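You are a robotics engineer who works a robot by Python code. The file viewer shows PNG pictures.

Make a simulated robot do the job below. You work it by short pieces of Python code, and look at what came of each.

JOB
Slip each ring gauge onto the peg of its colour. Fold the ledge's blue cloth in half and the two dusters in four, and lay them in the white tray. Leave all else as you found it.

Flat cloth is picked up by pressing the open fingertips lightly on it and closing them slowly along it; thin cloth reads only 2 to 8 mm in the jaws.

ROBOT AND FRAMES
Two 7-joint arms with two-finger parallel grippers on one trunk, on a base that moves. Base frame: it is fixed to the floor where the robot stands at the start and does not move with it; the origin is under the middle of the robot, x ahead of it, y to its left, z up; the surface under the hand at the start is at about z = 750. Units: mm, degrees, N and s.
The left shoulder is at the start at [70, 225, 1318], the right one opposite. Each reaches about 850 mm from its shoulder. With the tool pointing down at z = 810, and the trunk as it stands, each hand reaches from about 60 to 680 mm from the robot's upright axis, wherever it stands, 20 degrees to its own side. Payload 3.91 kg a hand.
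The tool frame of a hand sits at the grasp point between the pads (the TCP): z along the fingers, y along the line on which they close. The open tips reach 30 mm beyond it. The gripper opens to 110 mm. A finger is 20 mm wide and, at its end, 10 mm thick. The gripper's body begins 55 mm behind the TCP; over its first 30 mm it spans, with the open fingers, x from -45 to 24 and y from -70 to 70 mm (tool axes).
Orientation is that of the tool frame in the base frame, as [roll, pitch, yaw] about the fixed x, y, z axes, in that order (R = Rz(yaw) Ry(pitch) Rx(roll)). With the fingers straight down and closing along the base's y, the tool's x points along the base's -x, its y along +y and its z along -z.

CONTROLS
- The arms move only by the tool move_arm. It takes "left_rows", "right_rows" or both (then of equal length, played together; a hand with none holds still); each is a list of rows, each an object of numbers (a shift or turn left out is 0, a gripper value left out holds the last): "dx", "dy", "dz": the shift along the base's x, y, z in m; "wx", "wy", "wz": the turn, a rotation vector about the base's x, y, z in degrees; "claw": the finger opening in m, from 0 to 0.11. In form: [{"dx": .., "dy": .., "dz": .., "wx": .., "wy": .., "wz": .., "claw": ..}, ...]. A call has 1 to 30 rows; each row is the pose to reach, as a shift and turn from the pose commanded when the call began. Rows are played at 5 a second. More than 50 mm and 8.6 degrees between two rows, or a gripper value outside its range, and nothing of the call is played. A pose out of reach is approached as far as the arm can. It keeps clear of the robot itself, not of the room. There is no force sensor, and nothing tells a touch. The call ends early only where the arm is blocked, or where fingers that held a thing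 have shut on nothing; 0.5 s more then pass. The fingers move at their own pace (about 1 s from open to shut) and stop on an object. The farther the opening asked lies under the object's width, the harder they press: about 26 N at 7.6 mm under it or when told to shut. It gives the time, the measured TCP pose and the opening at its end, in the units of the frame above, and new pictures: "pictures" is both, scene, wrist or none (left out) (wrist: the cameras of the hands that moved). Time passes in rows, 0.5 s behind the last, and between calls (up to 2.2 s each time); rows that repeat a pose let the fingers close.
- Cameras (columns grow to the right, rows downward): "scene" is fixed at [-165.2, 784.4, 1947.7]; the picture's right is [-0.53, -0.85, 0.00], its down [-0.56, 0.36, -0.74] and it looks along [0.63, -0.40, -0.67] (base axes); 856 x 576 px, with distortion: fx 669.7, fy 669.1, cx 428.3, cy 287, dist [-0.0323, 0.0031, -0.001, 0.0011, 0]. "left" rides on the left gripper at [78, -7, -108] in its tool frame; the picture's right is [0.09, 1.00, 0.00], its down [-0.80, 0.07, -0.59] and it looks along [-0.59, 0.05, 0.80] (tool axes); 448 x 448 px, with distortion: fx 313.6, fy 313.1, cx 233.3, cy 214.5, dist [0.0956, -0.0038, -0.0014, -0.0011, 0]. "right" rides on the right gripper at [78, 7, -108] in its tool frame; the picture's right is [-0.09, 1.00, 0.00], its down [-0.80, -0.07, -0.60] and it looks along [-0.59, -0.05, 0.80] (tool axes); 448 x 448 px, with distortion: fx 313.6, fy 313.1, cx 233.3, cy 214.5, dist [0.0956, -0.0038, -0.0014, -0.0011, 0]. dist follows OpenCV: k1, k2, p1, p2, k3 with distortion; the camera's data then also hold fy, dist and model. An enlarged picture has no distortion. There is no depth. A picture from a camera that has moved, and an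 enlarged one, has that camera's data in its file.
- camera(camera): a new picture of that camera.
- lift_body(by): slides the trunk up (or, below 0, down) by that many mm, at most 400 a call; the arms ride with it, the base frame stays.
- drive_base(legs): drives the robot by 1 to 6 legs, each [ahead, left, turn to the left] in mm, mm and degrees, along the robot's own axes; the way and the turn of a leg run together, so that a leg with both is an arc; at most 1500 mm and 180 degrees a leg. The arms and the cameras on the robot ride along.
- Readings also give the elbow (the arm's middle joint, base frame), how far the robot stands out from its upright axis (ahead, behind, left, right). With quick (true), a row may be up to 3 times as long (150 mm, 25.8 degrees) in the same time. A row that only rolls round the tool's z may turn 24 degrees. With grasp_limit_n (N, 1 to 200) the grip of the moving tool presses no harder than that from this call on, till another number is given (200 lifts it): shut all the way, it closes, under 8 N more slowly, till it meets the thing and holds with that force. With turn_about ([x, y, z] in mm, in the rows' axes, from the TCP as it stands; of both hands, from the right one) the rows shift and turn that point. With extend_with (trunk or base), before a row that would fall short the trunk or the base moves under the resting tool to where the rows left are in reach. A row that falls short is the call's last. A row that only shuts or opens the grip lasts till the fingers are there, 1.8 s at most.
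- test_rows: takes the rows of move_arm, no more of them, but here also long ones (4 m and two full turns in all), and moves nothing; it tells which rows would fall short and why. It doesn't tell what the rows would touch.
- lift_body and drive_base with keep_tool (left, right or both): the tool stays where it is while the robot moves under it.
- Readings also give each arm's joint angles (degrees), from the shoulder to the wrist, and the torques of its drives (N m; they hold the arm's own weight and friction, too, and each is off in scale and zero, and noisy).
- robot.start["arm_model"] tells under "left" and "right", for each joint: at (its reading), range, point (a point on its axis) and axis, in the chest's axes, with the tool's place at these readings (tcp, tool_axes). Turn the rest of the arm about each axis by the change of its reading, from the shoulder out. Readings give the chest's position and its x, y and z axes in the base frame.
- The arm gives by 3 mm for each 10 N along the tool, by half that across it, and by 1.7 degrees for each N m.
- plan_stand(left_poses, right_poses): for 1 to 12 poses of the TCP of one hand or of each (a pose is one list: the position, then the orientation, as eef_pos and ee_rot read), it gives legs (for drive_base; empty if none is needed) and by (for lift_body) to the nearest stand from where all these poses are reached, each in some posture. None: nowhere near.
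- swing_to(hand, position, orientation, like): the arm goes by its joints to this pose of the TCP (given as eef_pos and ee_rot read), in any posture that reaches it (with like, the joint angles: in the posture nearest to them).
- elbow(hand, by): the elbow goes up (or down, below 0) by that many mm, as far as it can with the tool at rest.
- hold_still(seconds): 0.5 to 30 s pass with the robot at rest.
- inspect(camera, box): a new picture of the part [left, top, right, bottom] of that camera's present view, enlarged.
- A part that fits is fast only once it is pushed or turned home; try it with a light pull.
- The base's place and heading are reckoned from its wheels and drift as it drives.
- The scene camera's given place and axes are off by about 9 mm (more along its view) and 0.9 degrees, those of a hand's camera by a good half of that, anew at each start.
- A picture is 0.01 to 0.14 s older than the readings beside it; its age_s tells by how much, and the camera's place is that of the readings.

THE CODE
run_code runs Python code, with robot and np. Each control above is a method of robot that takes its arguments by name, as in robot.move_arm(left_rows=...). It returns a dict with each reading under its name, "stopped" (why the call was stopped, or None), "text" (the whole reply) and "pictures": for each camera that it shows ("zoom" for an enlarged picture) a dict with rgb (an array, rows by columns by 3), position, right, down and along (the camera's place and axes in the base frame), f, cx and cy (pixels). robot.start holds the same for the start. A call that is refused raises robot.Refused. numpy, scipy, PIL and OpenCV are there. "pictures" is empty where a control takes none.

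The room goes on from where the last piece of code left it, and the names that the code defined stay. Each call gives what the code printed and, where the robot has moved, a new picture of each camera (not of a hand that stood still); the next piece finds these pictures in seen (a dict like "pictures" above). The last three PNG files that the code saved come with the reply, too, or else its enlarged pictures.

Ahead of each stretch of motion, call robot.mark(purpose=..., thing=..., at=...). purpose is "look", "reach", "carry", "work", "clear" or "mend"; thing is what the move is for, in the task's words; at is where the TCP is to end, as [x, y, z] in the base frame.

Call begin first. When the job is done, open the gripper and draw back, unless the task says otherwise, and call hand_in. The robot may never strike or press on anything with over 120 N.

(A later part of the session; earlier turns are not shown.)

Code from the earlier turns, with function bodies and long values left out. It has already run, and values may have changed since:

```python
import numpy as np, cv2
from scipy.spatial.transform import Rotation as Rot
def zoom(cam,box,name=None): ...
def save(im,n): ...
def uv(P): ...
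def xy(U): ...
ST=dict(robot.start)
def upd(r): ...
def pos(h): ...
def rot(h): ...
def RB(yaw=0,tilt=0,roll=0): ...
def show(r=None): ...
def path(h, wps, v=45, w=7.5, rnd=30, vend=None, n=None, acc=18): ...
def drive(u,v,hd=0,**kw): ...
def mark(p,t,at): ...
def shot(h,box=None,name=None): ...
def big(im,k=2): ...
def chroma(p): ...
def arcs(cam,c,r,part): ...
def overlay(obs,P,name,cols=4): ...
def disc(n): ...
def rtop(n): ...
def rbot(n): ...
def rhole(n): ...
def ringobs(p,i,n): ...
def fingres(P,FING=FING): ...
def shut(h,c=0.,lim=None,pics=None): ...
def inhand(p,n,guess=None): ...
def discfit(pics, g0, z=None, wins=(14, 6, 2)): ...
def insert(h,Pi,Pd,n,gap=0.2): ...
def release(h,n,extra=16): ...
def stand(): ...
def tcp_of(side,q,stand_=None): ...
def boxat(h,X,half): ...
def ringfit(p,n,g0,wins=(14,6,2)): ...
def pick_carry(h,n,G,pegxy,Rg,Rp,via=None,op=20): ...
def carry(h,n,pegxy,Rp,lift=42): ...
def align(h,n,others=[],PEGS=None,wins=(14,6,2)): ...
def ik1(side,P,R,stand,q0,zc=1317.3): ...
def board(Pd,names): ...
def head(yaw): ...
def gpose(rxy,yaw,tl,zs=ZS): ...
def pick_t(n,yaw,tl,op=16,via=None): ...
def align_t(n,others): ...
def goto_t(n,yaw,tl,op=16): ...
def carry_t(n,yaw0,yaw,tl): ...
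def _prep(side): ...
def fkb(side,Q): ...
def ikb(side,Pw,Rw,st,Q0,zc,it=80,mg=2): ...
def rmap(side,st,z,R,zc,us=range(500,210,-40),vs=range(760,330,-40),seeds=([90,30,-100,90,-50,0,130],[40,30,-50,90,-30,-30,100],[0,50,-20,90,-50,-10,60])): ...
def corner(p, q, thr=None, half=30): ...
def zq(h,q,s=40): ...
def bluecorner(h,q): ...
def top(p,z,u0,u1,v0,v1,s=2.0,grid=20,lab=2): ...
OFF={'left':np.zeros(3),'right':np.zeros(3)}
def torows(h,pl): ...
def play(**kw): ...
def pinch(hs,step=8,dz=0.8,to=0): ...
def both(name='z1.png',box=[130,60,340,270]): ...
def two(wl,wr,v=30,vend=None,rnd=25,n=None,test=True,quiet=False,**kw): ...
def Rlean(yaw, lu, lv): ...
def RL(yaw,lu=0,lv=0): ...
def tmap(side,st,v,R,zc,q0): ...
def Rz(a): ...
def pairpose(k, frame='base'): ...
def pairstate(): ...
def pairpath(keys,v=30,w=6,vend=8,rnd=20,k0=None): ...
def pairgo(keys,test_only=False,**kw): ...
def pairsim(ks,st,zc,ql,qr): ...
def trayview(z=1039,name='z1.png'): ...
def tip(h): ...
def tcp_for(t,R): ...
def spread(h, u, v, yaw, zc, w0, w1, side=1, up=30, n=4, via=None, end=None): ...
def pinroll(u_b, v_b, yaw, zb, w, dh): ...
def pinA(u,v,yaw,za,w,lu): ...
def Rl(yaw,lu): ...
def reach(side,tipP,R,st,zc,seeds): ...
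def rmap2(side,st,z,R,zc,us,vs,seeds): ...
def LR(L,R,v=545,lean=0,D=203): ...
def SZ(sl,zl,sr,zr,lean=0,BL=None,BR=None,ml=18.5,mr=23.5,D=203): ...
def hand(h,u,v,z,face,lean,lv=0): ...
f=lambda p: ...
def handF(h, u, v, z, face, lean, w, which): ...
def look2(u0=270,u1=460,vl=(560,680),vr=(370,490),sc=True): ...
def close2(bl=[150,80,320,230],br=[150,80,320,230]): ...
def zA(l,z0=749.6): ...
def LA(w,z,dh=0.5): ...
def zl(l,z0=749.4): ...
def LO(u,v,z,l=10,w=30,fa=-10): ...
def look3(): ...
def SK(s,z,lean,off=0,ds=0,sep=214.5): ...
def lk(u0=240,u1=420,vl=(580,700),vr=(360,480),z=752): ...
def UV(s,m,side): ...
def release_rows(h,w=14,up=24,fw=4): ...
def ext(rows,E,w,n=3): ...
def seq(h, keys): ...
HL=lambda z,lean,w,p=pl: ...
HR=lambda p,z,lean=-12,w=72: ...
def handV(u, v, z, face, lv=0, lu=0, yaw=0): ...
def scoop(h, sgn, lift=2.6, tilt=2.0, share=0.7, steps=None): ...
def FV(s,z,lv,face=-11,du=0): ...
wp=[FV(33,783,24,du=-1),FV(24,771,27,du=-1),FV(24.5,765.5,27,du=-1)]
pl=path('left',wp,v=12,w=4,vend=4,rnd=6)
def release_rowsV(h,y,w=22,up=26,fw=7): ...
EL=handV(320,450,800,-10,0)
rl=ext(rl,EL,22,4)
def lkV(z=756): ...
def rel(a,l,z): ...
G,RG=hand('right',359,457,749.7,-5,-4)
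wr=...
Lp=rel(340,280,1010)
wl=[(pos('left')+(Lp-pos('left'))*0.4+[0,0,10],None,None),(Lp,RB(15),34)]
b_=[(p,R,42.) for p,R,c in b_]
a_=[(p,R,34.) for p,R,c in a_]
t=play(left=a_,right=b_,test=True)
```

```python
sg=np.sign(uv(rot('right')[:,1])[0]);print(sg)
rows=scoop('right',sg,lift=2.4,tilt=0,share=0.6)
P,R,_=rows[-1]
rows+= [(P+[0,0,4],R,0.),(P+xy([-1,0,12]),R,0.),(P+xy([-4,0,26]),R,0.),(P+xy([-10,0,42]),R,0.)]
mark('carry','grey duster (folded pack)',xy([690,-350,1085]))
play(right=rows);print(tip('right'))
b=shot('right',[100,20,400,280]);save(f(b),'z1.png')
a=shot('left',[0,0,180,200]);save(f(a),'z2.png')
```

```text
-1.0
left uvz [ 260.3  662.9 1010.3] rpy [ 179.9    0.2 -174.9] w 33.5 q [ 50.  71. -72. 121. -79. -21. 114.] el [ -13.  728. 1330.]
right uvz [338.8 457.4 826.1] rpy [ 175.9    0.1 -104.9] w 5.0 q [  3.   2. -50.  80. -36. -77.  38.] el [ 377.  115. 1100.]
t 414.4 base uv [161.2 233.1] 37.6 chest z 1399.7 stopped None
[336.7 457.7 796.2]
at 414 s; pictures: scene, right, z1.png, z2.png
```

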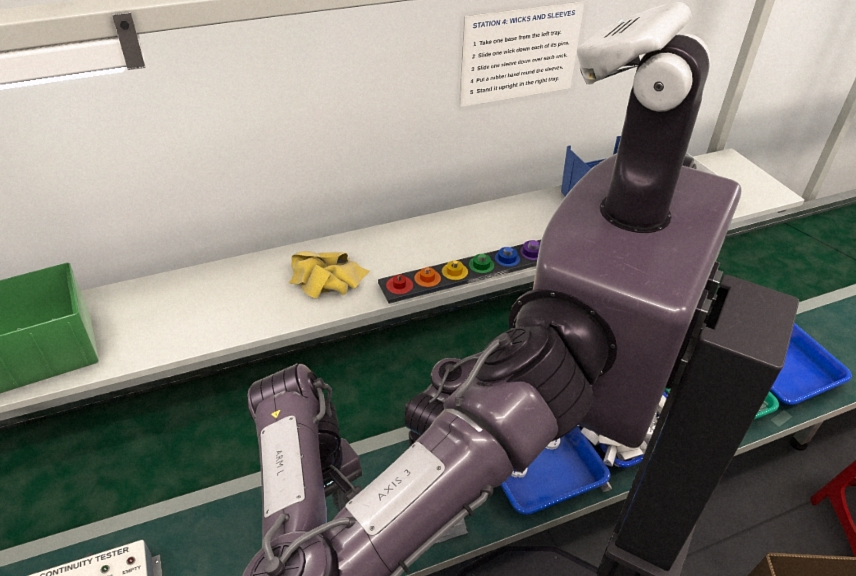

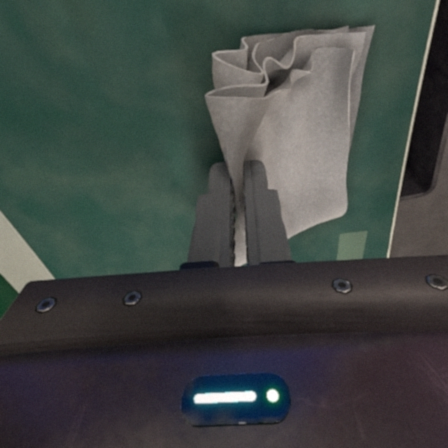

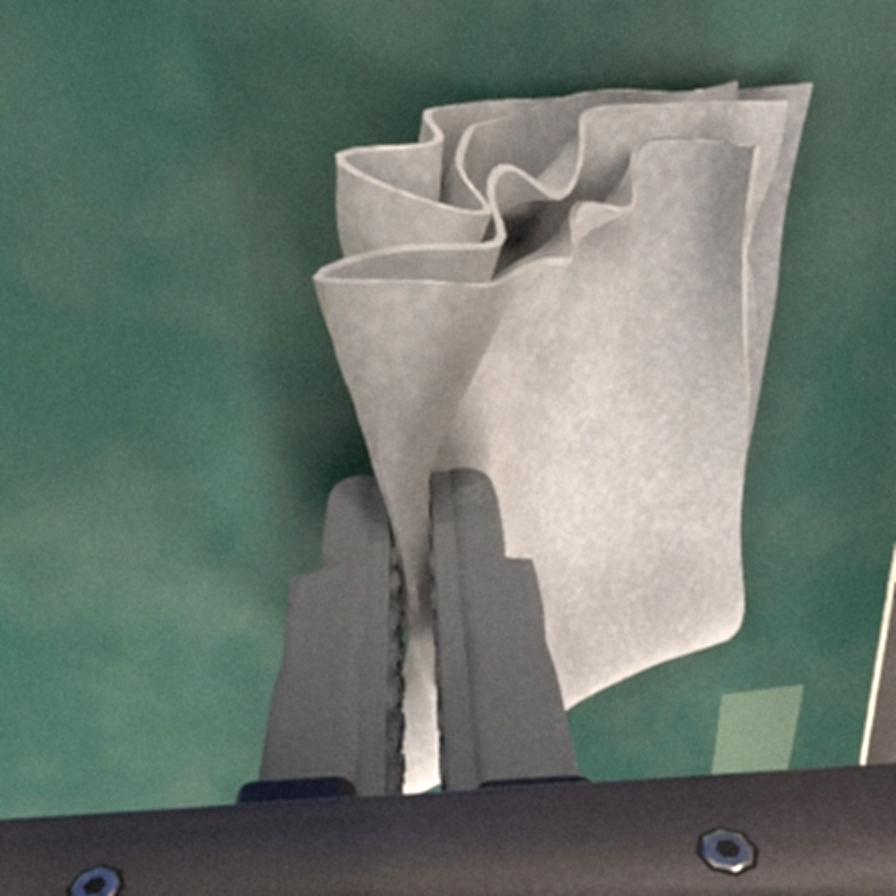

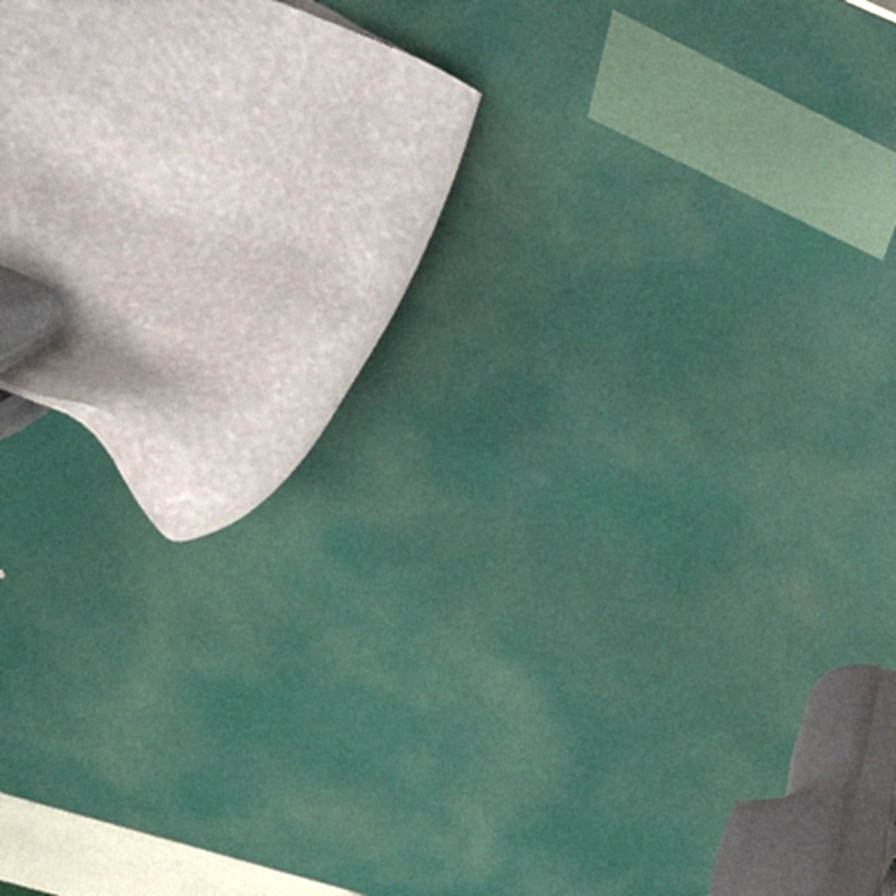

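```python
wr=[(*hand('right',318,458,845,-5,-2),None),(*hand('right',330,450,915,0,2),None)]
pl=path('right',wr,v=30,vend=14,rnd=25)
t=play(right=pl,test=True)
if 'every row' in t['text']:
    play(right=pl);print(tip('right'))
    b=shot('right',[90,10,410,280]);save(f(b),'z1.png')
    a=shot('left');save(f(a),'z2.png')
```

```text
5 rows: every row is in reach
left uvz [ 260.6  663.1 1010.3] rpy [ 179.9    0.2 -174.9] w 33.5 q [ 50.  71. -72. 121. -79. -21. 113.] el [ -13.  728. 1330.]
right uvz [330.  449.9 945. ] rpy [-178.    -0.1  -99.5] w 5.0 q [  -6.   -2.  -45.  101.  -44. -101.   36.] el [ 329.  106. 1102.]
t 415.9 base uv [161.2 233.1] 37.6 chest z 1400.4 stopped None
[331.1 449.9 915. ]
at 417 s; pictures: scene, right, z1.png, z2.png
```

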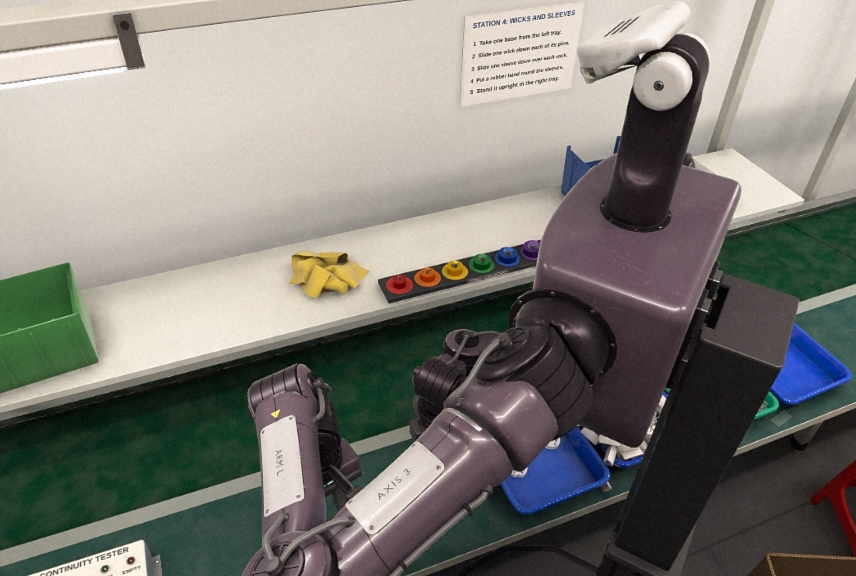

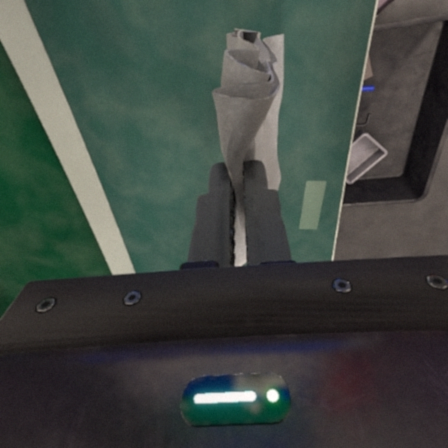

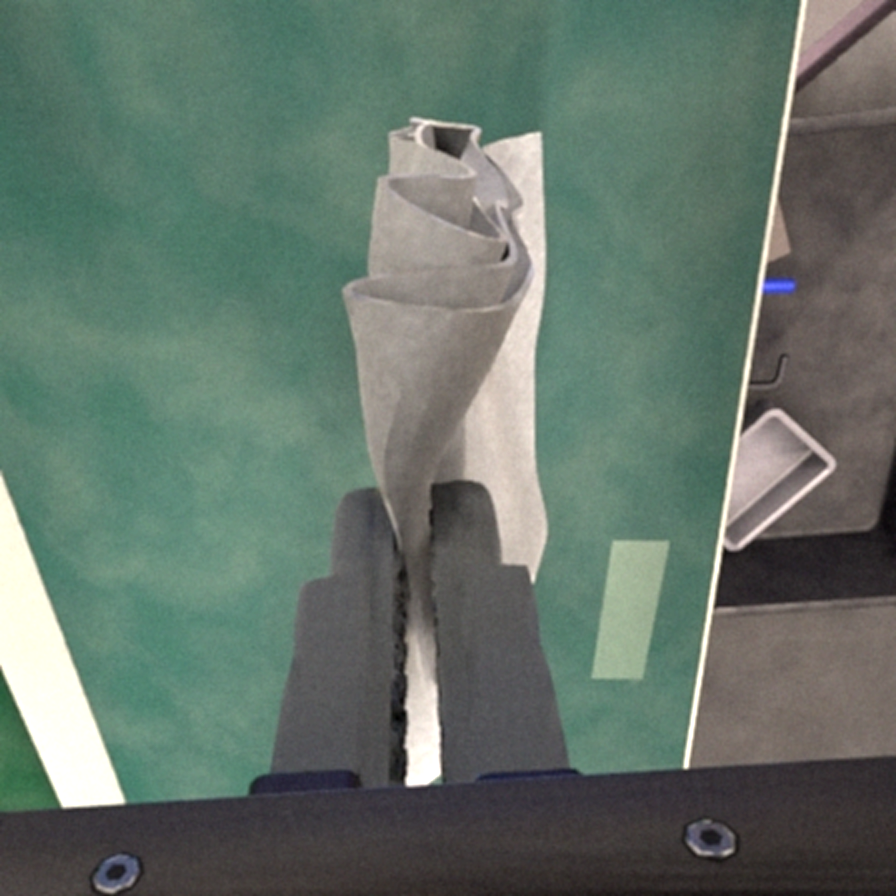

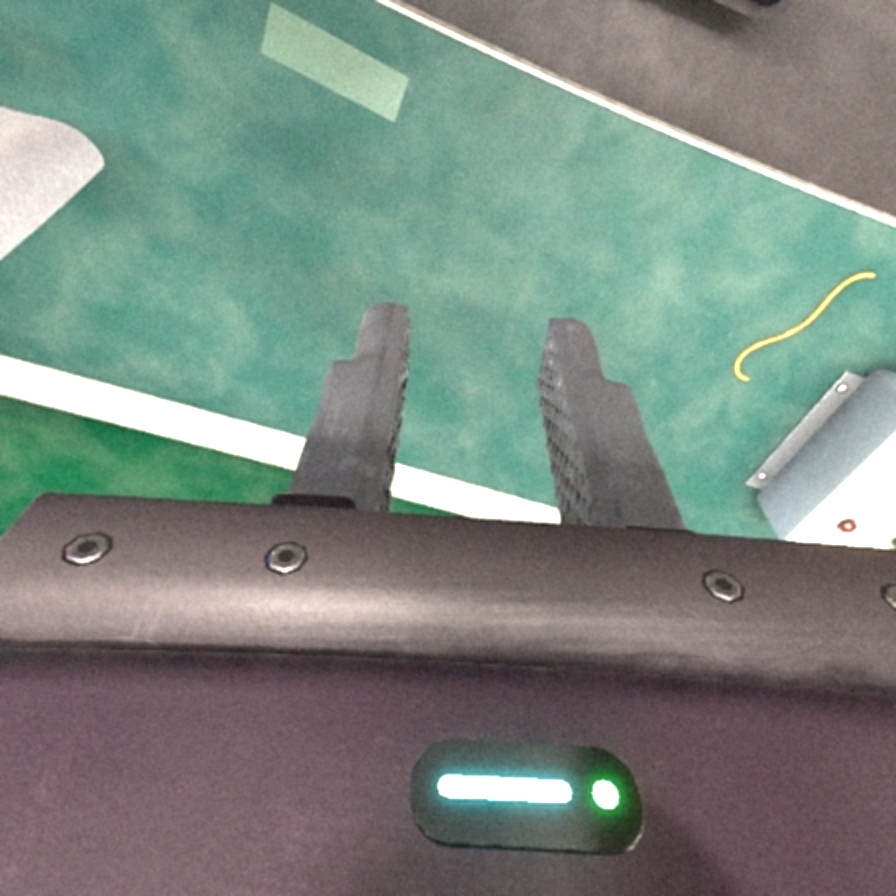

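```python
T=uv(rel(400,-190,1215));print(T)
wr=[(*hand('right',440,400,1060,20,0),None),(*hand('right',T[0],T[1],1215,40.6,0),None)]
pl=path('right',wr,v=40,vend=10,rnd=60)
t=play(right=pl,test=True)
if 'every row' in t['text']:
    play(right=pl);print(tip('right'))
    b=shot('right',[90,10,410,280]);save(f(b),'z1.png')
    s=zoom('scene',[380,180,600,380]);save(cv2.convertScaleAbs(big(s['rgb'],1.5),alpha=1.2),'z2.png')
```

```text
[ 594.   326.7 1215. ]
13 rows: right hand would fall short: row 1, 2, 3, 4, 5, 6, 7, 8, 9, 10, 11, 12, 13 (row 1: the arm would meet the robot's body; short by 13.0 mm and 1.0 degrees; another posture of the arm reaches the last pose; with extend_with the robot looks for a place from which the rows are in reach)
at 417 s; pictures: scene
```

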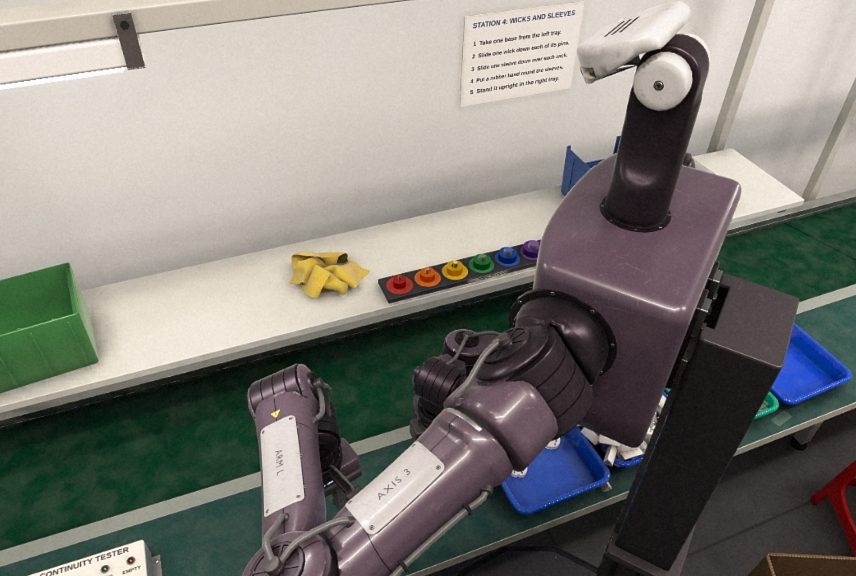

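```python
H=lambda u,v,z,fc,ln=0:(*hand('right',u,v,z,fc,ln),None)
opts={'a':[H(430,430,925,5,0),H(500,380,1020,20),H(T[0]-20,T[1],1215,40.6)],
'b':[H(420,450,915,0,0),H(500,400,1000,15),H(T[0]-20,T[1],1215,40.6)],
'c':[H(420,380,915,0,0),H(500,330,1000,15),H(T[0]-20,T[1],1215,40.6)],
'd':[H(380,450,910,0,-8),H(480,400,1000,15,-5),H(T[0]-20,T[1],1215,40.6)]}
for k,w in opts.items():
    print(k);t=play(right=path('right',w,v=40,vend=10,rnd=60),test=True)
```

```text
a
13 rows: right hand would fall short: row 1, 2, 3, 4, 5, 6, 7, 8, 9, 10, 11, 12, 13 (row 1: the arm would meet the robot's body; short by 6.0 mm and 0.0 degrees; another posture of the arm reaches the last pose; with extend_with the robot looks for a place from which the rows are in reach)
b
14 rows: right hand would fall short: row 2, 3, 4, 5, 6, 7, 8, 9, 10, 11, 12, 13, 14 (row 2: the arm would meet the robot's body; short by 31.0 mm and 1.0 degrees; another posture of the arm reaches the last pose; with extend_with the robot looks for a place from which the rows are in reach)
c
14 rows: right hand would fall short: row 2, 3, 4, 5, 6, 7, 8, 9, 10, 11, 12, 13, 14 (row 2: the arm would meet the robot's body; short by 29.0 mm and 1.0 degrees; another posture of the arm reaches the last pose; with extend_with the robot looks for a place from which the rows are in reach)
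d
13 rows: right hand would fall short: row 1, 2, 3, 4, 5, 6, 7, 8, 9, 10, 11, 12, 13 (row 1: the arm would meet the robot's body; short by 10.0 mm and 2.0 degrees; another posture of the arm reaches the last pose; with extend_with the robot looks for a place from which the rows are in reach)
at 417 s; pictures: scene
```

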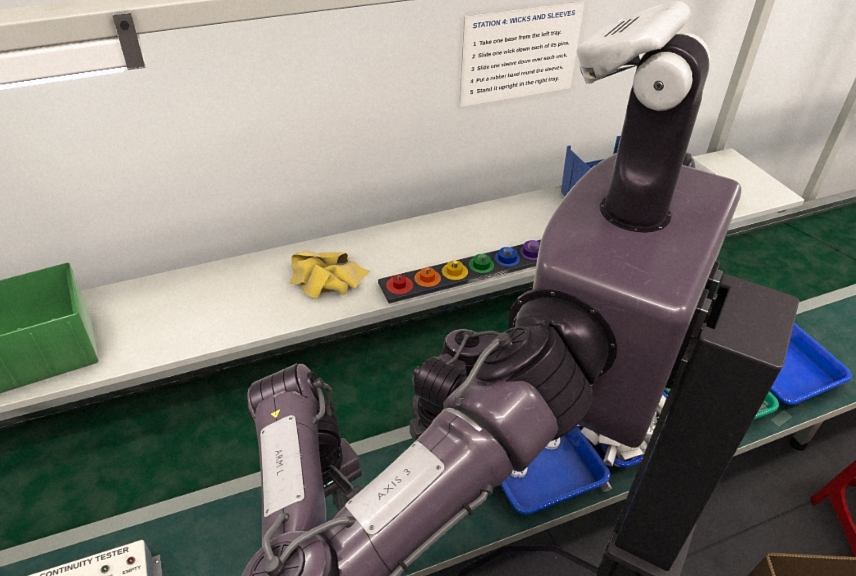

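```python
opts={'e':[H(400,435,890,0,0),H(490,390,940,12),H(540,350,1080,28),H(T[0]-20,T[1],1215,40.6)],
'f':[H(420,430,875,0,0),H(500,380,930,12),H(540,350,1080,28),H(T[0]-20,T[1],1215,40.6)],
'g':[H(400,440,900,0,6),H(490,390,950,12,6),H(540,350,1080,28,3),H(T[0]-20,T[1],1215,40.6)]}
for k,w in opts.items():
    print(k);t=play(right=path('right',w,v=36,vend=10,rnd=50),test=True)
```

```text
e
15 rows: right hand would fall short: row 3, 4, 5, 6, 7, 8, 9, 10, 11, 12, 13, 14, 15 (row 3: the arm would meet the robot's body; short by 22.0 mm and 1.0 degrees; another posture of the arm reaches the last pose; with extend_with the robot looks for a place from which the rows are in reach)
f
16 rows: right hand would fall short: row 4, 5, 6, 7, 8, 9, 10, 11, 12, 13, 14, 15, 16 (row 4: the arm would meet the robot's body; short by 14.0 mm and 1.0 degrees; another posture of the arm reaches the last pose; with extend_with the robot looks for a place from which the rows are in reach)
g
15 rows: right hand would fall short: row 3, 4, 5, 6, 7, 8, 9, 10, 11, 12, 13, 14, 15 (row 3: the arm would meet the robot's body; short by 7.0 mm and 0.0 degrees; another posture of the arm reaches the last pose; with extend_with the robot looks for a place from which the rows are in reach)
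at 417 s; pictures: scene
```

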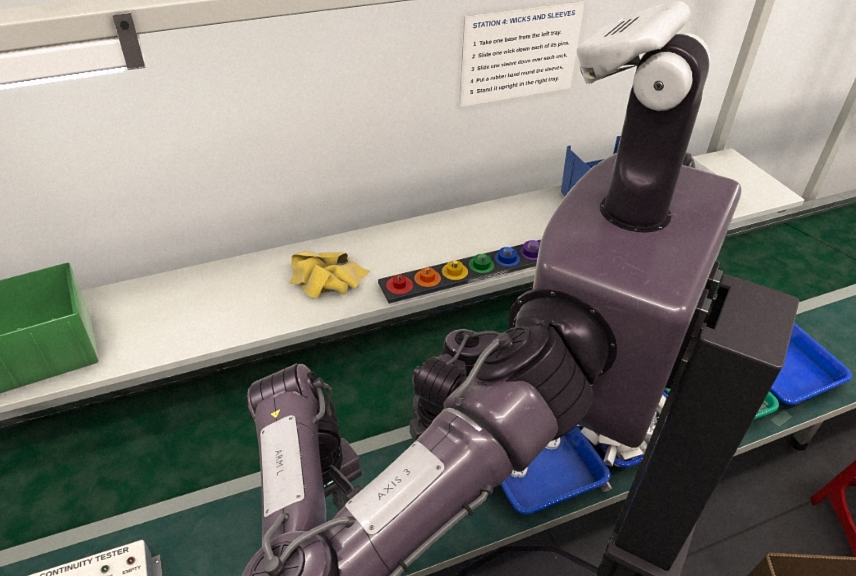

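```python
r=upd(robot.elbow(hand='right',by=110));print(r['stopped'],r['text'][:200]);show()
wr=[H(440,400,1050,20),H(T[0]-20,T[1],1215,40.6)]
pl=path('right',wr,v=40,vend=10,rnd=60)
t=play(right=pl,test=True)
if 'every row' in t['text']:
    play(right=pl);print(tip('right'))
    b=shot('right',[90,10,410,280]);save(f(b),'z1.png')
    s=zoom('scene',[380,180,600,380]);save(cv2.convertScaleAbs(big(s['rgb'],1.5),alpha=1.2),'z2.png')
```

```text
None t: 417.7
left_eef_pos: [369.7, 609.0, 1010.2]
left_ee_rot: [179.9, 0.2, -174.9]
left_gripper_width: 33.5
left_joint angles: [49.8, 70.8, -71.8, 121.2, -78.7, -21.2, 113.5]
left_joint torques: [7.66, 6
left uvz [ 260.6  663.  1010.2] rpy [ 179.9    0.2 -174.9] w 33.5 q [ 50.  71. -72. 121. -79. -21. 114.] el [ -13.  728. 1330.]
right uvz [329.6 450.2 944.4] rpy [-178.    -0.1  -99.4] w 5.0 q [  -6.   -2.  -45.  101.  -44. -101.   36.] el [ 329.  106. 1101.]
t 417.7 base uv [161.2 233.1] 37.6 chest z 1400.4 stopped None
12 rows: right hand would fall short: row 1, 2, 3, 4, 5, 6, 7, 8, 9, 10, 11, 12 (row 1: the arm would meet the robot's body; short by 14.0 mm and 2.0 degrees; another posture of the arm reaches the last pose; with extend_with the robot looks for a place from which the rows are in reach)
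at 418 s; pictures: scene
```

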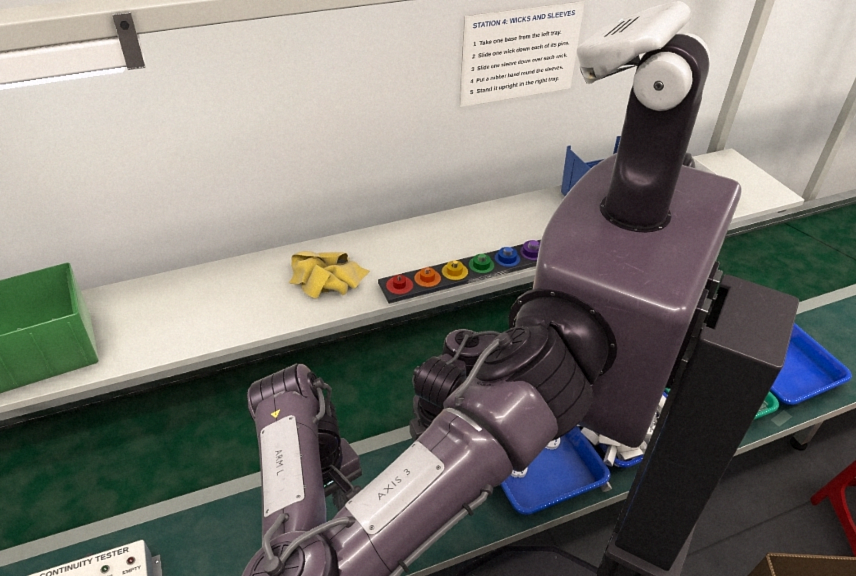

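```python
st=ST['robot x, y, heading'];zc=ST['chest position'][2];q0=np.array(ST['right_joint angles'],float)
def fkw(side,Q,st=None,zc=None):
    st=st or ST['robot x, y, heading'];zc=zc or ST['chest position'][2]
    p,R,A,Pp=fkb(side,np.atleast_2d(Q));Rb=Rot.from_euler('z',st[2],degrees=True).as_matrix();o=np.array([st[0],st[1],zc])
    return (p+[4.6,.5,0])@Rb.T+o,Rb@R,(Pp+[4.6,.5,0])@Rb.T+o
np.set_printoptions(linewidth=200,suppress=True)
for tgt in [(570,327,1215,40.6),(480,390,1080,20)]:
  P,R=hand('right',*tgt,0)
  for seed in [[20,30,-60,120,-70,-60,70],[50,40,-80,120,-70,-40,100],[80,40,-100,120,-75,0,130],[-10,40,-30,130,-70,-80,60]]:
    e,Q,J=ikb('right',[P],R,st,seed,zc,mg=5);q=Q[0];print(tgt,round(e[0],1),q.round(0),'elbow',uv(J[0,3]).round(0))
    Qs=q0+(q-q0)*np.linspace(0,1,6)[:,None];p,Rr,JJ=fkw('right',Qs)
    print('   ',[(tuple(uv(p[i]+30*Rr[i][:,2]).round(0).astype(int).tolist()),int(np.degrees(np.arccos(-Rr[i][2,2])))) for i in range(6)])
stA=[*xy([160,-20]),-9.8]
for tgt in [(770,-350,1180,3,10),(690,-350,1055,3,22)]:
  P,R=hand('right',*tgt)
  for seed in [[20,30,-60,120,-70,-60,70],[50,40,-80,120,-70,-40,100],[80,40,-100,120,-75,0,130]]:
    e,Q,J=ikb('right',[P],R,stA,seed,zc,mg=5);print(tgt,round(e[0],1),Q[0].round(0),'elbow',uv(J[0,3]).round(0))
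```

```text
(570, 327, 1215, 40.6) 0.0 [ 131.   46. -115.  126.  -79.   27.   73.] elbow [ 615.   41. 1542.]
code195:13: RuntimeWarning: invalid value encountered in arccos
  print('   ',[(tuple(uv(p[i]+30*Rr[i][:,2]).round(0).astype(int).tolist()),int(np.degrees(np.arccos(-Rr[i][2,2])))) for i in range(6)])
Traceback (most recent call last):
  File "code195", line 13, in <module>
    print('   ',[(tuple(uv(p[i]+30*Rr[i][:,2]).round(0).astype(int).tolist()),int(np.degrees(np.arccos(-Rr[i][2,2])))) for i in range(6)])
                                                                              ~~~^^^^^^^^^^^^^^^^^^^^^^^^^^^^^^^^^^^^
ValueError: cannot convert float NaN to integer
at 418 s; pictures: none, as the robot has not moved
```

```python
def swingsim(h,q,n=7):
    q0=np.array(ST[h+'_joint angles'],float);Qs=q0+(q-q0)*np.linspace(0,1,n)[:,None];p,Rr,JJ=fkw(h,Qs)
    return [(tuple(uv(p[i]+30*Rr[i][:,2]).round(0).astype(int).tolist()),int(np.degrees(np.arccos(np.clip(-Rr[i][2,2],-1,1)))),tuple(uv(JJ[i,3]).round(0).astype(int).tolist())) for i in range(n)]
for tgt in [(570,327,1215,40.6),(480,390,1080,20),(450,400,1000,10)]:
  P,R=hand('right',*tgt,0)
  for seed in [[20,30,-60,120,-70,-60,70],[50,40,-80,120,-70,-40,100],[80,40,-100,120,-75,0,130]]:
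    e,Q,J=ikb('right',[P],R,st,seed,zc,mg=5);q=Q[0];print(tgt,round(e[0],1),q.round(0),'elbow',uv(J[0,3]).round(0))
    print('   ',swingsim('right',q,5))
stA=[*xy([160,-20]),-9.8]
for tgt in [(770,-350,1180,3,10),(690,-350,1055,3,22)]:
  P,R=hand('right',*tgt)
  for seed in [[20,30,-60,120,-70,-60,70],[50,40,-80,120,-70,-40,100],[80,40,-100,120,-75,0,130]]:
    e,Q,J=ikb('right',[P],R,stA,seed,zc,mg=5);print(tgt,round(e[0],1),Q[0].round(0),'elbow',uv(J[0,3]).round(0))
```

```text
(570, 327, 1215, 40.6) 0.0 [ 131.   46. -115.  126.  -79.   27.   73.] elbow [ 615.   41. 1542.]
    [((330, 449, 916), 2, (328, 107, 1101)), ((373, 587, 1029), 35, (496, 162, 1143)), ((406, 570, 1078), 35, (615, 179, 1274)), ((508, 465, 1121), 16, (652, 135, 1431)), ((570, 327, 1215), 0, (615, 41, 1542))]
(570, 327, 1215, 40.6) 0.0 [ 132.   46. -115.  126.  -79.   27.   73.] elbow [ 615.   41. 1542.]
    [((330, 449, 916), 2, (328, 107, 1101)), ((373, 587, 1030), 35, (496, 162, 1143)), ((406, 570, 1078), 35, (615, 179, 1274)), ((508, 465, 1121), 16, (652, 135, 1431)), ((570, 327, 1215), 0, (615, 41, 1542))]
(570, 327, 1215, 40.6) 0.0 [ 131.   46. -115.  126.  -79.   27.   73.] elbow [ 615.   41. 1542.]
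    [((330, 449, 916), 2, (328, 107, 1101)), ((373, 587, 1029), 35, (496, 162, 1143)), ((406, 570, 1078), 35, (615, 179, 1274)), ((508, 465, 1121), 16, (652, 135, 1431)), ((570, 327, 1215), 0, (615, 41, 1542))]
(480, 390, 1080, 20) 0.0 [  97.   28. -103.  122.  -79.    0.  111.] elbow [ 647.  164. 1430.]
    [((330, 449, 916), 2, (328, 107, 1101)), ((342, 572, 1011), 30, (451, 156, 1122)), ((327, 576, 1055), 37, (556, 190, 1197)), ((377, 502, 1052), 22, (624, 194, 1309)), ((480, 390, 1080), 0, (647, 164, 1430))]
(480, 390, 1080, 20) 0.0 [  97.   28. -103.  122.  -79.    0.  111.] elbow [ 647.  164. 1429.]
    [((330, 449, 916), 2, (328, 107, 1101)), ((342, 572, 1011), 30, (451, 156, 1122)), ((328, 576, 1055), 37, (556, 190, 1197)), ((377, 502, 1052), 22, (624, 194, 1309)), ((480, 390, 1080), 0, (647, 164, 1429))]
(480, 390, 1080, 20) 0.0 [  97.   28. -103.  122.  -79.    1.  111.] elbow [ 646.  165. 1431.]
    [((330, 449, 916), 2, (328, 107, 1101)), ((342, 572, 1012), 30, (451, 156, 1122)), ((327, 577, 1055), 37, (556, 190, 1198)), ((377, 503, 1052), 22, (624, 195, 1310)), ((480, 390, 1080), 0, (646, 165, 1431))]
(450, 400, 1000, 10) 0.0 [  81.   22. -103.  114.  -79.  -14.  119.] elbow [ 636.  191. 1352.]
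    [((330, 449, 916), 2, (328, 107, 1101)), ((328, 554, 987), 26, (431, 150, 1114)), ((309, 562, 1012), 32, (524, 184, 1167)), ((348, 500, 996), 21, (595, 199, 1251)), ((450, 400, 1000), 0, (636, 191, 1352))]
(450, 400, 1000, 10) 0.0 [  81.   22. -103.  114.  -79.  -14.  119.] elbow [ 636.  191. 1352.]
    [((330, 449, 916), 2, (328, 107, 1101)), ((328, 554, 987), 26, (431, 150, 1114)), ((309, 562, 1013), 32, (524, 184, 1168)), ((347, 500, 996), 21, (595, 199, 1252)), ((450, 400, 1000), 0, (636, 191, 1352))]
(450, 400, 1000, 10) 0.0 [  83.   22. -105.  115.  -77.  -13.  120.] elbow [ 637.  194. 1360.]
    [((330, 449, 916), 2, (328, 107, 1101)), ((326, 557, 989), 26, (432, 152, 1115)), ((305, 564, 1015), 33, (526, 187, 1170)), ((345, 501, 997), 21, (597, 203, 1257)), ((450, 400, 1000), 0, (637, 194, 1360))]
(770, -350, 1180, 3, 10) 0.0 [ 110.   44. -111.   72.  -79.   11.   25.] elbow [ 446. -444. 1471.]
(770, -350, 1180, 3, 10) 0.0 [ 110.   44. -111.   72.  -79.   11.   25.] elbow [ 446. -444. 1471.]
(770, -350, 1180, 3, 10) 0.0 [ 113.   43. -117.   74.  -75.   15.   27.] elbow [ 445. -440. 1484.]
(690, -350, 1055, 3, 22) 0.0 [ 43.  64. -45. 102. -74. -27.  20.] elbow [ 339. -511. 1306.]
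(690, -350, 1055, 3, 22) 0.0 [ 65.  69. -73. 104. -66. -20.  25.] elbow [ 346. -520. 1352.]
(690, -350, 1055, 3, 22) 0.0 [  93.   69. -107.  105.  -57.  -14.   30.] elbow [ 356. -520. 1400.]
at 418 s; pictures: none, as the robot has not moved
```

```python
T=uv(rel(355,-190,1225));print(T)
for ln in (15,25):
  P,R=hand('right',T[0],T[1],1225,40.6,ln)
  for seed in [[50,40,-80,120,-70,-40,100],[80,40,-100,120,-75,0,130],[100,60,-110,130,-60,0,60],[30,60,-50,130,-60,-40,60]]:
    e,Q,J=ikb('right',[P],R,st,seed,zc,mg=6);q=Q[0];print(ln,round(e[0],1),q.round(0),'elbow',uv(J[0,3]).round(0))
    print('   ',swingsim('right',q,5))
```

```text
[ 558.4  299.2 1225. ]
15 23.6 [117.  60. -90. 138. -78.  14.  78.] elbow [ 601.   -6. 1540.]
    [((330, 449, 916), 2, (328, 107, 1101)), ((421, 568, 1032), 35, (494, 136, 1137)), ((459, 569, 1125), 43, (614, 134, 1253)), ((511, 485, 1184), 33, (655, 80, 1389)), ((544, 363, 1243), 21, (626, -10, 1476))]
15 23.6 [117.  60. -90. 138. -78.  14.  78.] elbow [ 601.   -6. 1540.]
    [((330, 449, 916), 2, (328, 107, 1101)), ((421, 568, 1032), 35, (494, 136, 1137)), ((459, 569, 1125), 43, (614, 134, 1253)), ((511, 485, 1184), 33, (655, 80, 1389)), ((544, 363, 1243), 21, (626, -10, 1476))]
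15 85.4 [ 136.   58. -110.  138.  -78.   18.   79.] elbow [ 626.  -10. 1476.]
    [((330, 449, 916), 2, (328, 107, 1101)), ((404, 580, 1043), 37, (508, 152, 1148)), ((447, 563, 1115), 40, (628, 152, 1288)), ((532, 458, 1167), 26, (653, 87, 1441)), ((570, 321, 1237), 14, (605, -18, 1522))]
15 85.4 [ 136.   58. -110.  138.  -78.   18.   79.] elbow [ 626.  -10. 1476.]
    [((330, 449, 916), 2, (328, 107, 1101)), ((404, 580, 1043), 37, (508, 152, 1148)), ((447, 563, 1115), 40, (628, 152, 1288)), ((532, 458, 1167), 26, (653, 87, 1441)), ((570, 321, 1237), 14, (605, -18, 1522))]
25 107.8 [ 134.   64. -108.  138.  -78.   10.   76.] elbow [ 615.  -48. 1450.]
    [((330, 449, 916), 2, (328, 107, 1101)), ((424, 569, 1034), 36, (512, 144, 1148)), ((489, 556, 1114), 41, (632, 135, 1289)), ((575, 456, 1180), 32, (652, 62, 1434)), ((603, 328, 1249), 22, (602, -44, 1499))]
25 71.1 [ 138.   57. -114.  138.  -78.   12.   77.] elbow [ 602.  -44. 1499.]
    [((330, 449, 916), 2, (328, 107, 1101)), ((404, 579, 1043), 37, (509, 154, 1149)), ((454, 563, 1112), 41, (629, 156, 1292)), ((549, 459, 1165), 28, (652, 90, 1447)), ((595, 321, 1236), 18, (602, -18, 1528))]
25 55.4 [ 87.  67. -57. 138. -78.   2.  76.] elbow [ 602.  -18. 1528.]
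    [((330, 449, 916), 2, (328, 107, 1101)), ((461, 536, 1006), 30, (474, 108, 1125)), ((529, 552, 1124), 45, (588, 90, 1210)), ((563, 497, 1219), 45, (640, 41, 1320)), ((578, 397, 1282), 38, (626, -34, 1405))]
25 107.8 [ 134.   64. -108.  138.  -78.   10.   76.] elbow [ 615.  -48. 1450.]
    [((330, 449, 916), 2, (328, 107, 1101)), ((424, 569, 1034), 36, (512, 144, 1148)), ((489, 556, 1114), 41, (632, 135, 1289)), ((575, 456, 1180), 32, (652, 62, 1434)), ((603, 328, 1249), 22, (602, -44, 1499))]
at 418 s; pictures: none, as the robot has not moved
```

```python
T=uv(rel(370,-110,1100));print(T)
P,R=hand('right',T[0],T[1],1100,38,3)
e,Q,J=ikb('right',[P],R,st,[80,40,-100,120,-70,0,100],zc,mg=9);q=Q[0];print(round(e[0],1),q.round(0),'elbow',uv(J[0,3]).round(0));print(swingsim('right',q,7))
if e[0]<1:
    mark('carry','grey duster (folded pack)',xy([690,-350,1085]))
    try:
        r=upd(robot.swing_to(hand='right',position=[float(x) for x in P],orientation=[float(x) for x in Rot.from_matrix(R).as_euler('xyz',degrees=True)],like=[float(x) for x in q]))
        OFF['right']=np.zeros(3);print(r['stopped']);show();print(tip('right'))
        b=shot('right',[90,10,410,280]);save(f(b),'z1.png')
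        s=zoom('scene',[360,200,600,420]);save(cv2.convertScaleAbs(big(s['rgb'],1.3),alpha=1.2),'z2.png')
    except robot.Refused as ex: print('refused',ex)
```

```text
[ 521.4  371.7 1100. ]
0.0 [ 106.   35. -109.  125.  -75.    3.   88.] elbow [ 647.  122. 1467.]
[((330, 449, 916), 2, (328, 107, 1101)), ((354, 546, 985), 24, (421, 140, 1110)), ((349, 584, 1038), 36, (507, 168, 1151)), ((353, 572, 1056), 37, (577, 183, 1217)), ((390, 524, 1056), 28, (625, 181, 1300)), ((456, 455, 1066), 15, (649, 161, 1387)), ((521, 372, 1100), 2, (647, 122, 1467))]
refused it found no way there; nothing moved
at 418 s; pictures: scene
```

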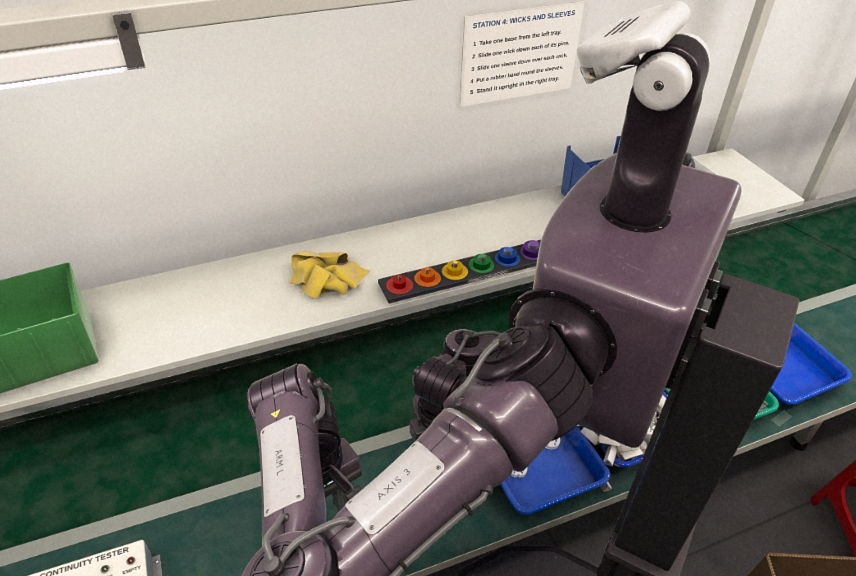

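```python
ok=None
for tg in [(450,440,872,5,0),(440,445,865,3,0),(420,445,865,0,0)]:
    pl=path('right',[H(370,450,885,1,1),H(*tg)],v=34,vend=12,rnd=30)
    t=play(right=pl,test=True)
    if 'every row' in t['text']: ok=tg;break
if ok:
    play(right=pl)
    print(swingsim('right',q,7))
```

```text
5 rows: every row is in reach
left uvz [ 260.8  663.  1010.3] rpy [ 179.9    0.2 -174.9] w 33.5 q [ 50.  71. -72. 121. -79. -21. 113.] el [ -14.  728. 1331.]
right uvz [449.7 439.9 902.5] rpy [180.    0.1 -94.9] w 5.0 q [ -2.  -1. -26.  93. -50. -93.  19.] el [ 353.  112. 1100.]
t 419.2 base uv [161.2 233.1] 37.6 chest z 1400.4 stopped None
[((447, 440, 875), 0, (352, 113, 1100)), ((471, 565, 985), 25, (440, 146, 1116)), ((441, 618, 1071), 39, (520, 172, 1161)), ((410, 609, 1102), 41, (584, 185, 1227)), ((416, 554, 1094), 31, (628, 181, 1308)), ((464, 471, 1085), 17, (649, 160, 1391)), ((521, 372, 1100), 2, (647, 122, 1467))]
at 419 s; pictures: scene, right
```

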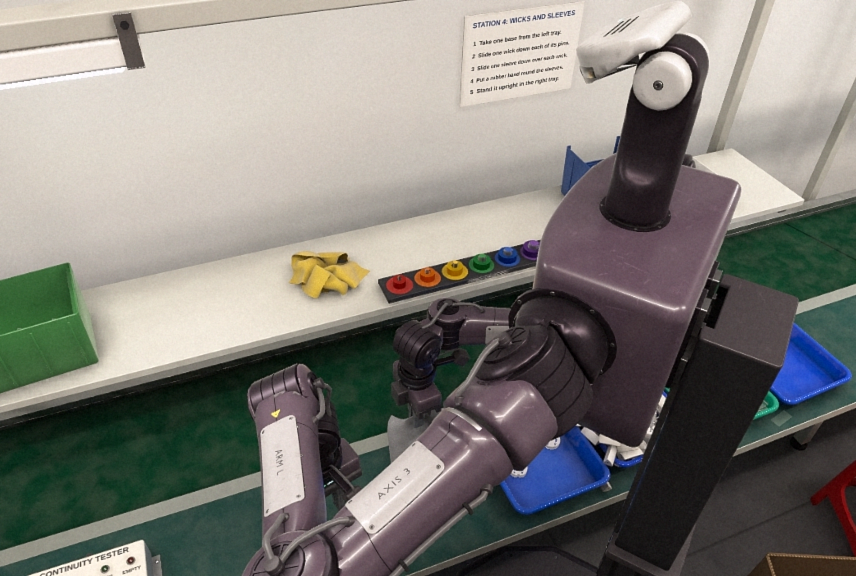

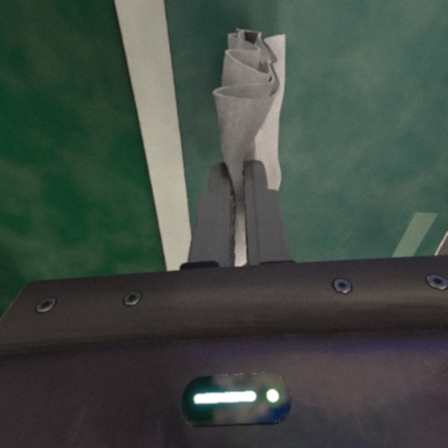

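```python
cands=[]
for tgt in [(480,420,930,10),(490,410,960,14),(470,430,900,8)]:
  P,R=hand('right',*tgt,0)
  for seed in [[30,8,-60,100,-65,-60,60],[50,15,-85,100,-68,-40,90]]:
    e,Q,J=ikb('right',[P],R,st,seed,zc,mg=7);q=Q[0];print(tgt,round(e[0],1),q.round(0),'elbow',uv(J[0,3]).round(0));print('   ',swingsim('right',q,5));cands.append((P,R,q))
```

```text
(480, 420, 930, 10) 0.0 [ 67.  23. -97.  99. -77. -24. 102.] elbow [ 621.  178. 1286.]
    [((447, 440, 875), 0, (352, 113, 1100)), ((434, 549, 944), 20, (435, 144, 1114)), ((401, 571, 968), 25, (511, 168, 1154)), ((410, 519, 947), 17, (575, 180, 1213)), ((480, 420, 930), 0, (621, 178, 1286))]
(480, 420, 930, 10) 0.0 [ 67.  23. -97.  99. -77. -24. 102.] elbow [ 621.  178. 1285.]
    [((447, 440, 875), 0, (352, 113, 1100)), ((434, 549, 944), 20, (435, 144, 1114)), ((401, 570, 968), 25, (511, 168, 1154)), ((410, 519, 947), 17, (575, 180, 1213)), ((480, 420, 930), 0, (621, 178, 1285))]
(490, 410, 960, 14) 0.0 [  74.   25. -100.  105.  -77.  -18.  102.] elbow [ 634.  172. 1319.]
    [((447, 440, 875), 0, (352, 113, 1100)), ((439, 559, 960), 22, (444, 147, 1118)), ((402, 580, 992), 28, (526, 171, 1165)), ((414, 520, 973), 19, (592, 181, 1235)), ((490, 410, 960), 0, (634, 172, 1319))]
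(490, 410, 960, 14) 0.0 [  74.   25. -100.  105.  -77.  -18.  102.] elbow [ 635.  172. 1319.]
    [((447, 440, 875), 0, (352, 113, 1100)), ((439, 559, 960), 23, (444, 147, 1118)), ((402, 580, 992), 28, (526, 171, 1165)), ((414, 520, 973), 19, (592, 181, 1236)), ((490, 410, 960), 0, (635, 172, 1319))]
(470, 430, 900, 8) 0.0 [ 59.  20. -93.  93. -77. -29. 100.] elbow [ 602.  181. 1251.]
    [((447, 440, 875), 0, (352, 113, 1100)), ((431, 536, 927), 17, (426, 141, 1112)), ((401, 559, 942), 22, (495, 164, 1143)), ((408, 516, 921), 15, (555, 178, 1191)), ((470, 430, 900), 0, (602, 181, 1251))]
(470, 430, 900, 8) 0.0 [ 59.  20. -93.  93. -77. -29. 100.] elbow [ 603.  181. 1252.]
    [((447, 440, 875), 0, (352, 113, 1100)), ((431, 537, 927), 17, (426, 141, 1112)), ((401, 559, 942), 22, (495, 164, 1143)), ((407, 517, 921), 15, (555, 178, 1191)), ((470, 430, 900), 0, (603, 181, 1252))]
at 419 s; pictures: none, as the robot has not moved
```

```python
def swing(h,P,R,q):
    try:
        r=upd(robot.swing_to(hand=h,position=[float(x) for x in P],orientation=[float(x) for x in Rot.from_matrix(R).as_euler('xyz',degrees=True)],like=[float(x) for x in q]))
        OFF[h]=np.zeros(3);print(r['stopped']);show();return True
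    except robot.Refused as ex: print('refused',ex);return False
ok=swing('right',*cands[2]) or swing('right',*cands[0])
if ok:
    pl=path('right',[H(T[0],T[1],1100,38,3)],v=40,vend=10)
    t=play(right=pl,test=True)
    if 'every row' in t['text']: play(right=pl)
    b=shot('right',[90,10,410,280]);save(f(b),'z1.png')
    s=zoom('scene',[360,200,600,420]);save(cv2.convertScaleAbs(big(s['rgb'],1.3),alpha=1.2),'z2.png')
```

```text
refused it found no way there; nothing moved
refused it found no way there; nothing moved
at 420 s; pictures: scene
```

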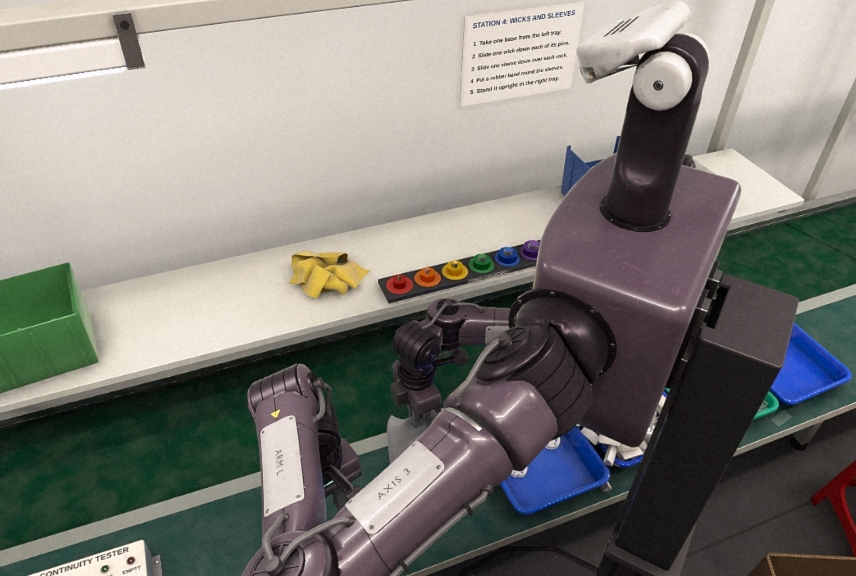

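```python
def fromA(P,R,A=(160,-20,0)):
    b=ST['robot x, y, heading'];a=xy([A[0],A[1]]);Rd=Rz(b[2]-(A[2]-9.8));return np.array([b[0],b[1],0])+Rd@(P-np.array([a[0],a[1],0])),Rd@R
def HA(u,v,z,fc,ln=0,lv=0):
    P,R=hand('right',u,v,z,fc,ln,lv);return (*fromA(P,R),None)
def toA(P,A=(160,-20,0)):
    b=ST['robot x, y, heading'];a=xy([A[0],A[1]]);return uv(np.array([a[0],a[1],0])+Rz(A[2]-9.8-b[2])@(P-np.array([b[0],b[1],0])))
print(toA(pos('right')))
def tst(h,wps):
    rows=torows(h,[(p,R,0. if c is None else c) for p,R,c in wps]);r=robot.test_rows(**{h+'_rows':rows});return r['text']
for nm,w in {
 'a':[HA(530,-150,880,-20,5),HA(550,-250,950,-5,15),HA(560,-330,1100,3,25),HA(620,-350,1200,3,30),HA(760,-350,1180,3,25),HA(690,-350,1055,3,25)],
 'b':[HA(540,-120,870,-25,0),HA(560,-250,900,-5,10),HA(560,-330,1100,3,30),HA(620,-350,1200,3,35),HA(760,-350,1180,3,30),HA(690,-350,1055,3,25)],
 'c':[HA(560,-60,900,-30,12),HA(580,-120,1000,-15,25),HA(570,-300,1100,3,30),HA(620,-350,1200,3,35),HA(760,-350,1180,3,30),HA(690,-350,1055,3,25)],
 'd':[HA(500,-180,890,-20,0),HA(500,-300,950,0,5),HA(530,-350,1100,3,20),HA(620,-350,1200,3,25),HA(760,-350,1180,3,20),HA(690,-350,1055,3,25)],
 }.items(): print(nm,tst('right',w))
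```

```text
[514.7 -32.3 902.5]
a right hand would fall short: row 4 (row 4: joint 6 at its end (1 is at the shoulder); short by 22.0 mm and 1.0 degrees; another posture of the arm reaches the last pose; with extend_with the robot looks for a place from which the rows are in reach)
b every row is in reach
c every row is in reach
d right hand would fall short: row 4, 5 (row 4: joint 6 at its end (1 is at the shoulder); short by 90.0 mm and 4.0 degrees; another posture of the arm reaches the last pose; with extend_with the robot looks for a place from which the rows are in reach)
at 420 s; pictures: scene
```

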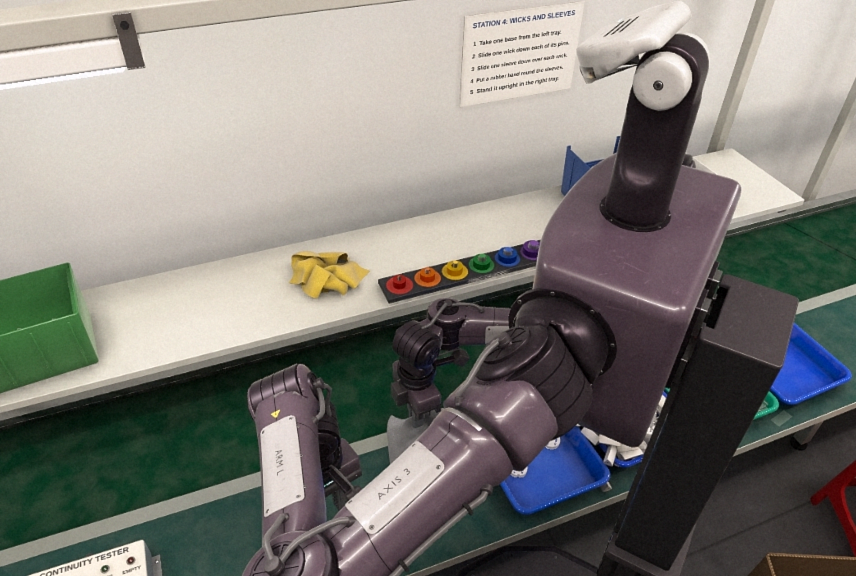

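```python
w1=[HA(550,-65,910,-30,12),HA(562,-130,1005,-14,25)]
rest=[HA(570,-300,1100,3,30),HA(620,-350,1200,3,35),HA(770,-350,1170,3,30),HA(690,-350,1055,3,25)]
tx=tst('right',w1+rest);print(tx)
pl=path('right',w1,v=38,vend=10,rnd=40);t=play(right=pl,test=True)
if 'every row' in tx and 'every row' in t['text']:
    mark('carry','grey duster (folded pack)',xy([690,-350,1085]))
    play(right=pl,quiet=True);print(tip('right'),ST['right_gripper_width'])
    drive(160,-20,0)
    b=shot('right');save(f(b),'z1.png')
```

```text
every row is in reach
7 rows: every row is in reach
[ 546.5  392.1 1005.2] 5.0
left uvz [ 502.1  265.7 1010.8] rpy [179.8   0.2 148.1] w 33.5 q [ 50.  71. -72. 121. -79. -21. 113.] el [ 322.  485. 1330.]
right uvz [ 554.9 -119.9 1032.1] rpy [-155.     0.  -113.2] w 5.0 q [ -2.  27. -37. 126. -15. -94. -18.] el [ 248. -368. 1126.]
t 425.0 base uv [167.7 -17.6] 0.9 chest z 1399.7 stopped None
at 425 s; pictures: scene, right, left, z1.png
```

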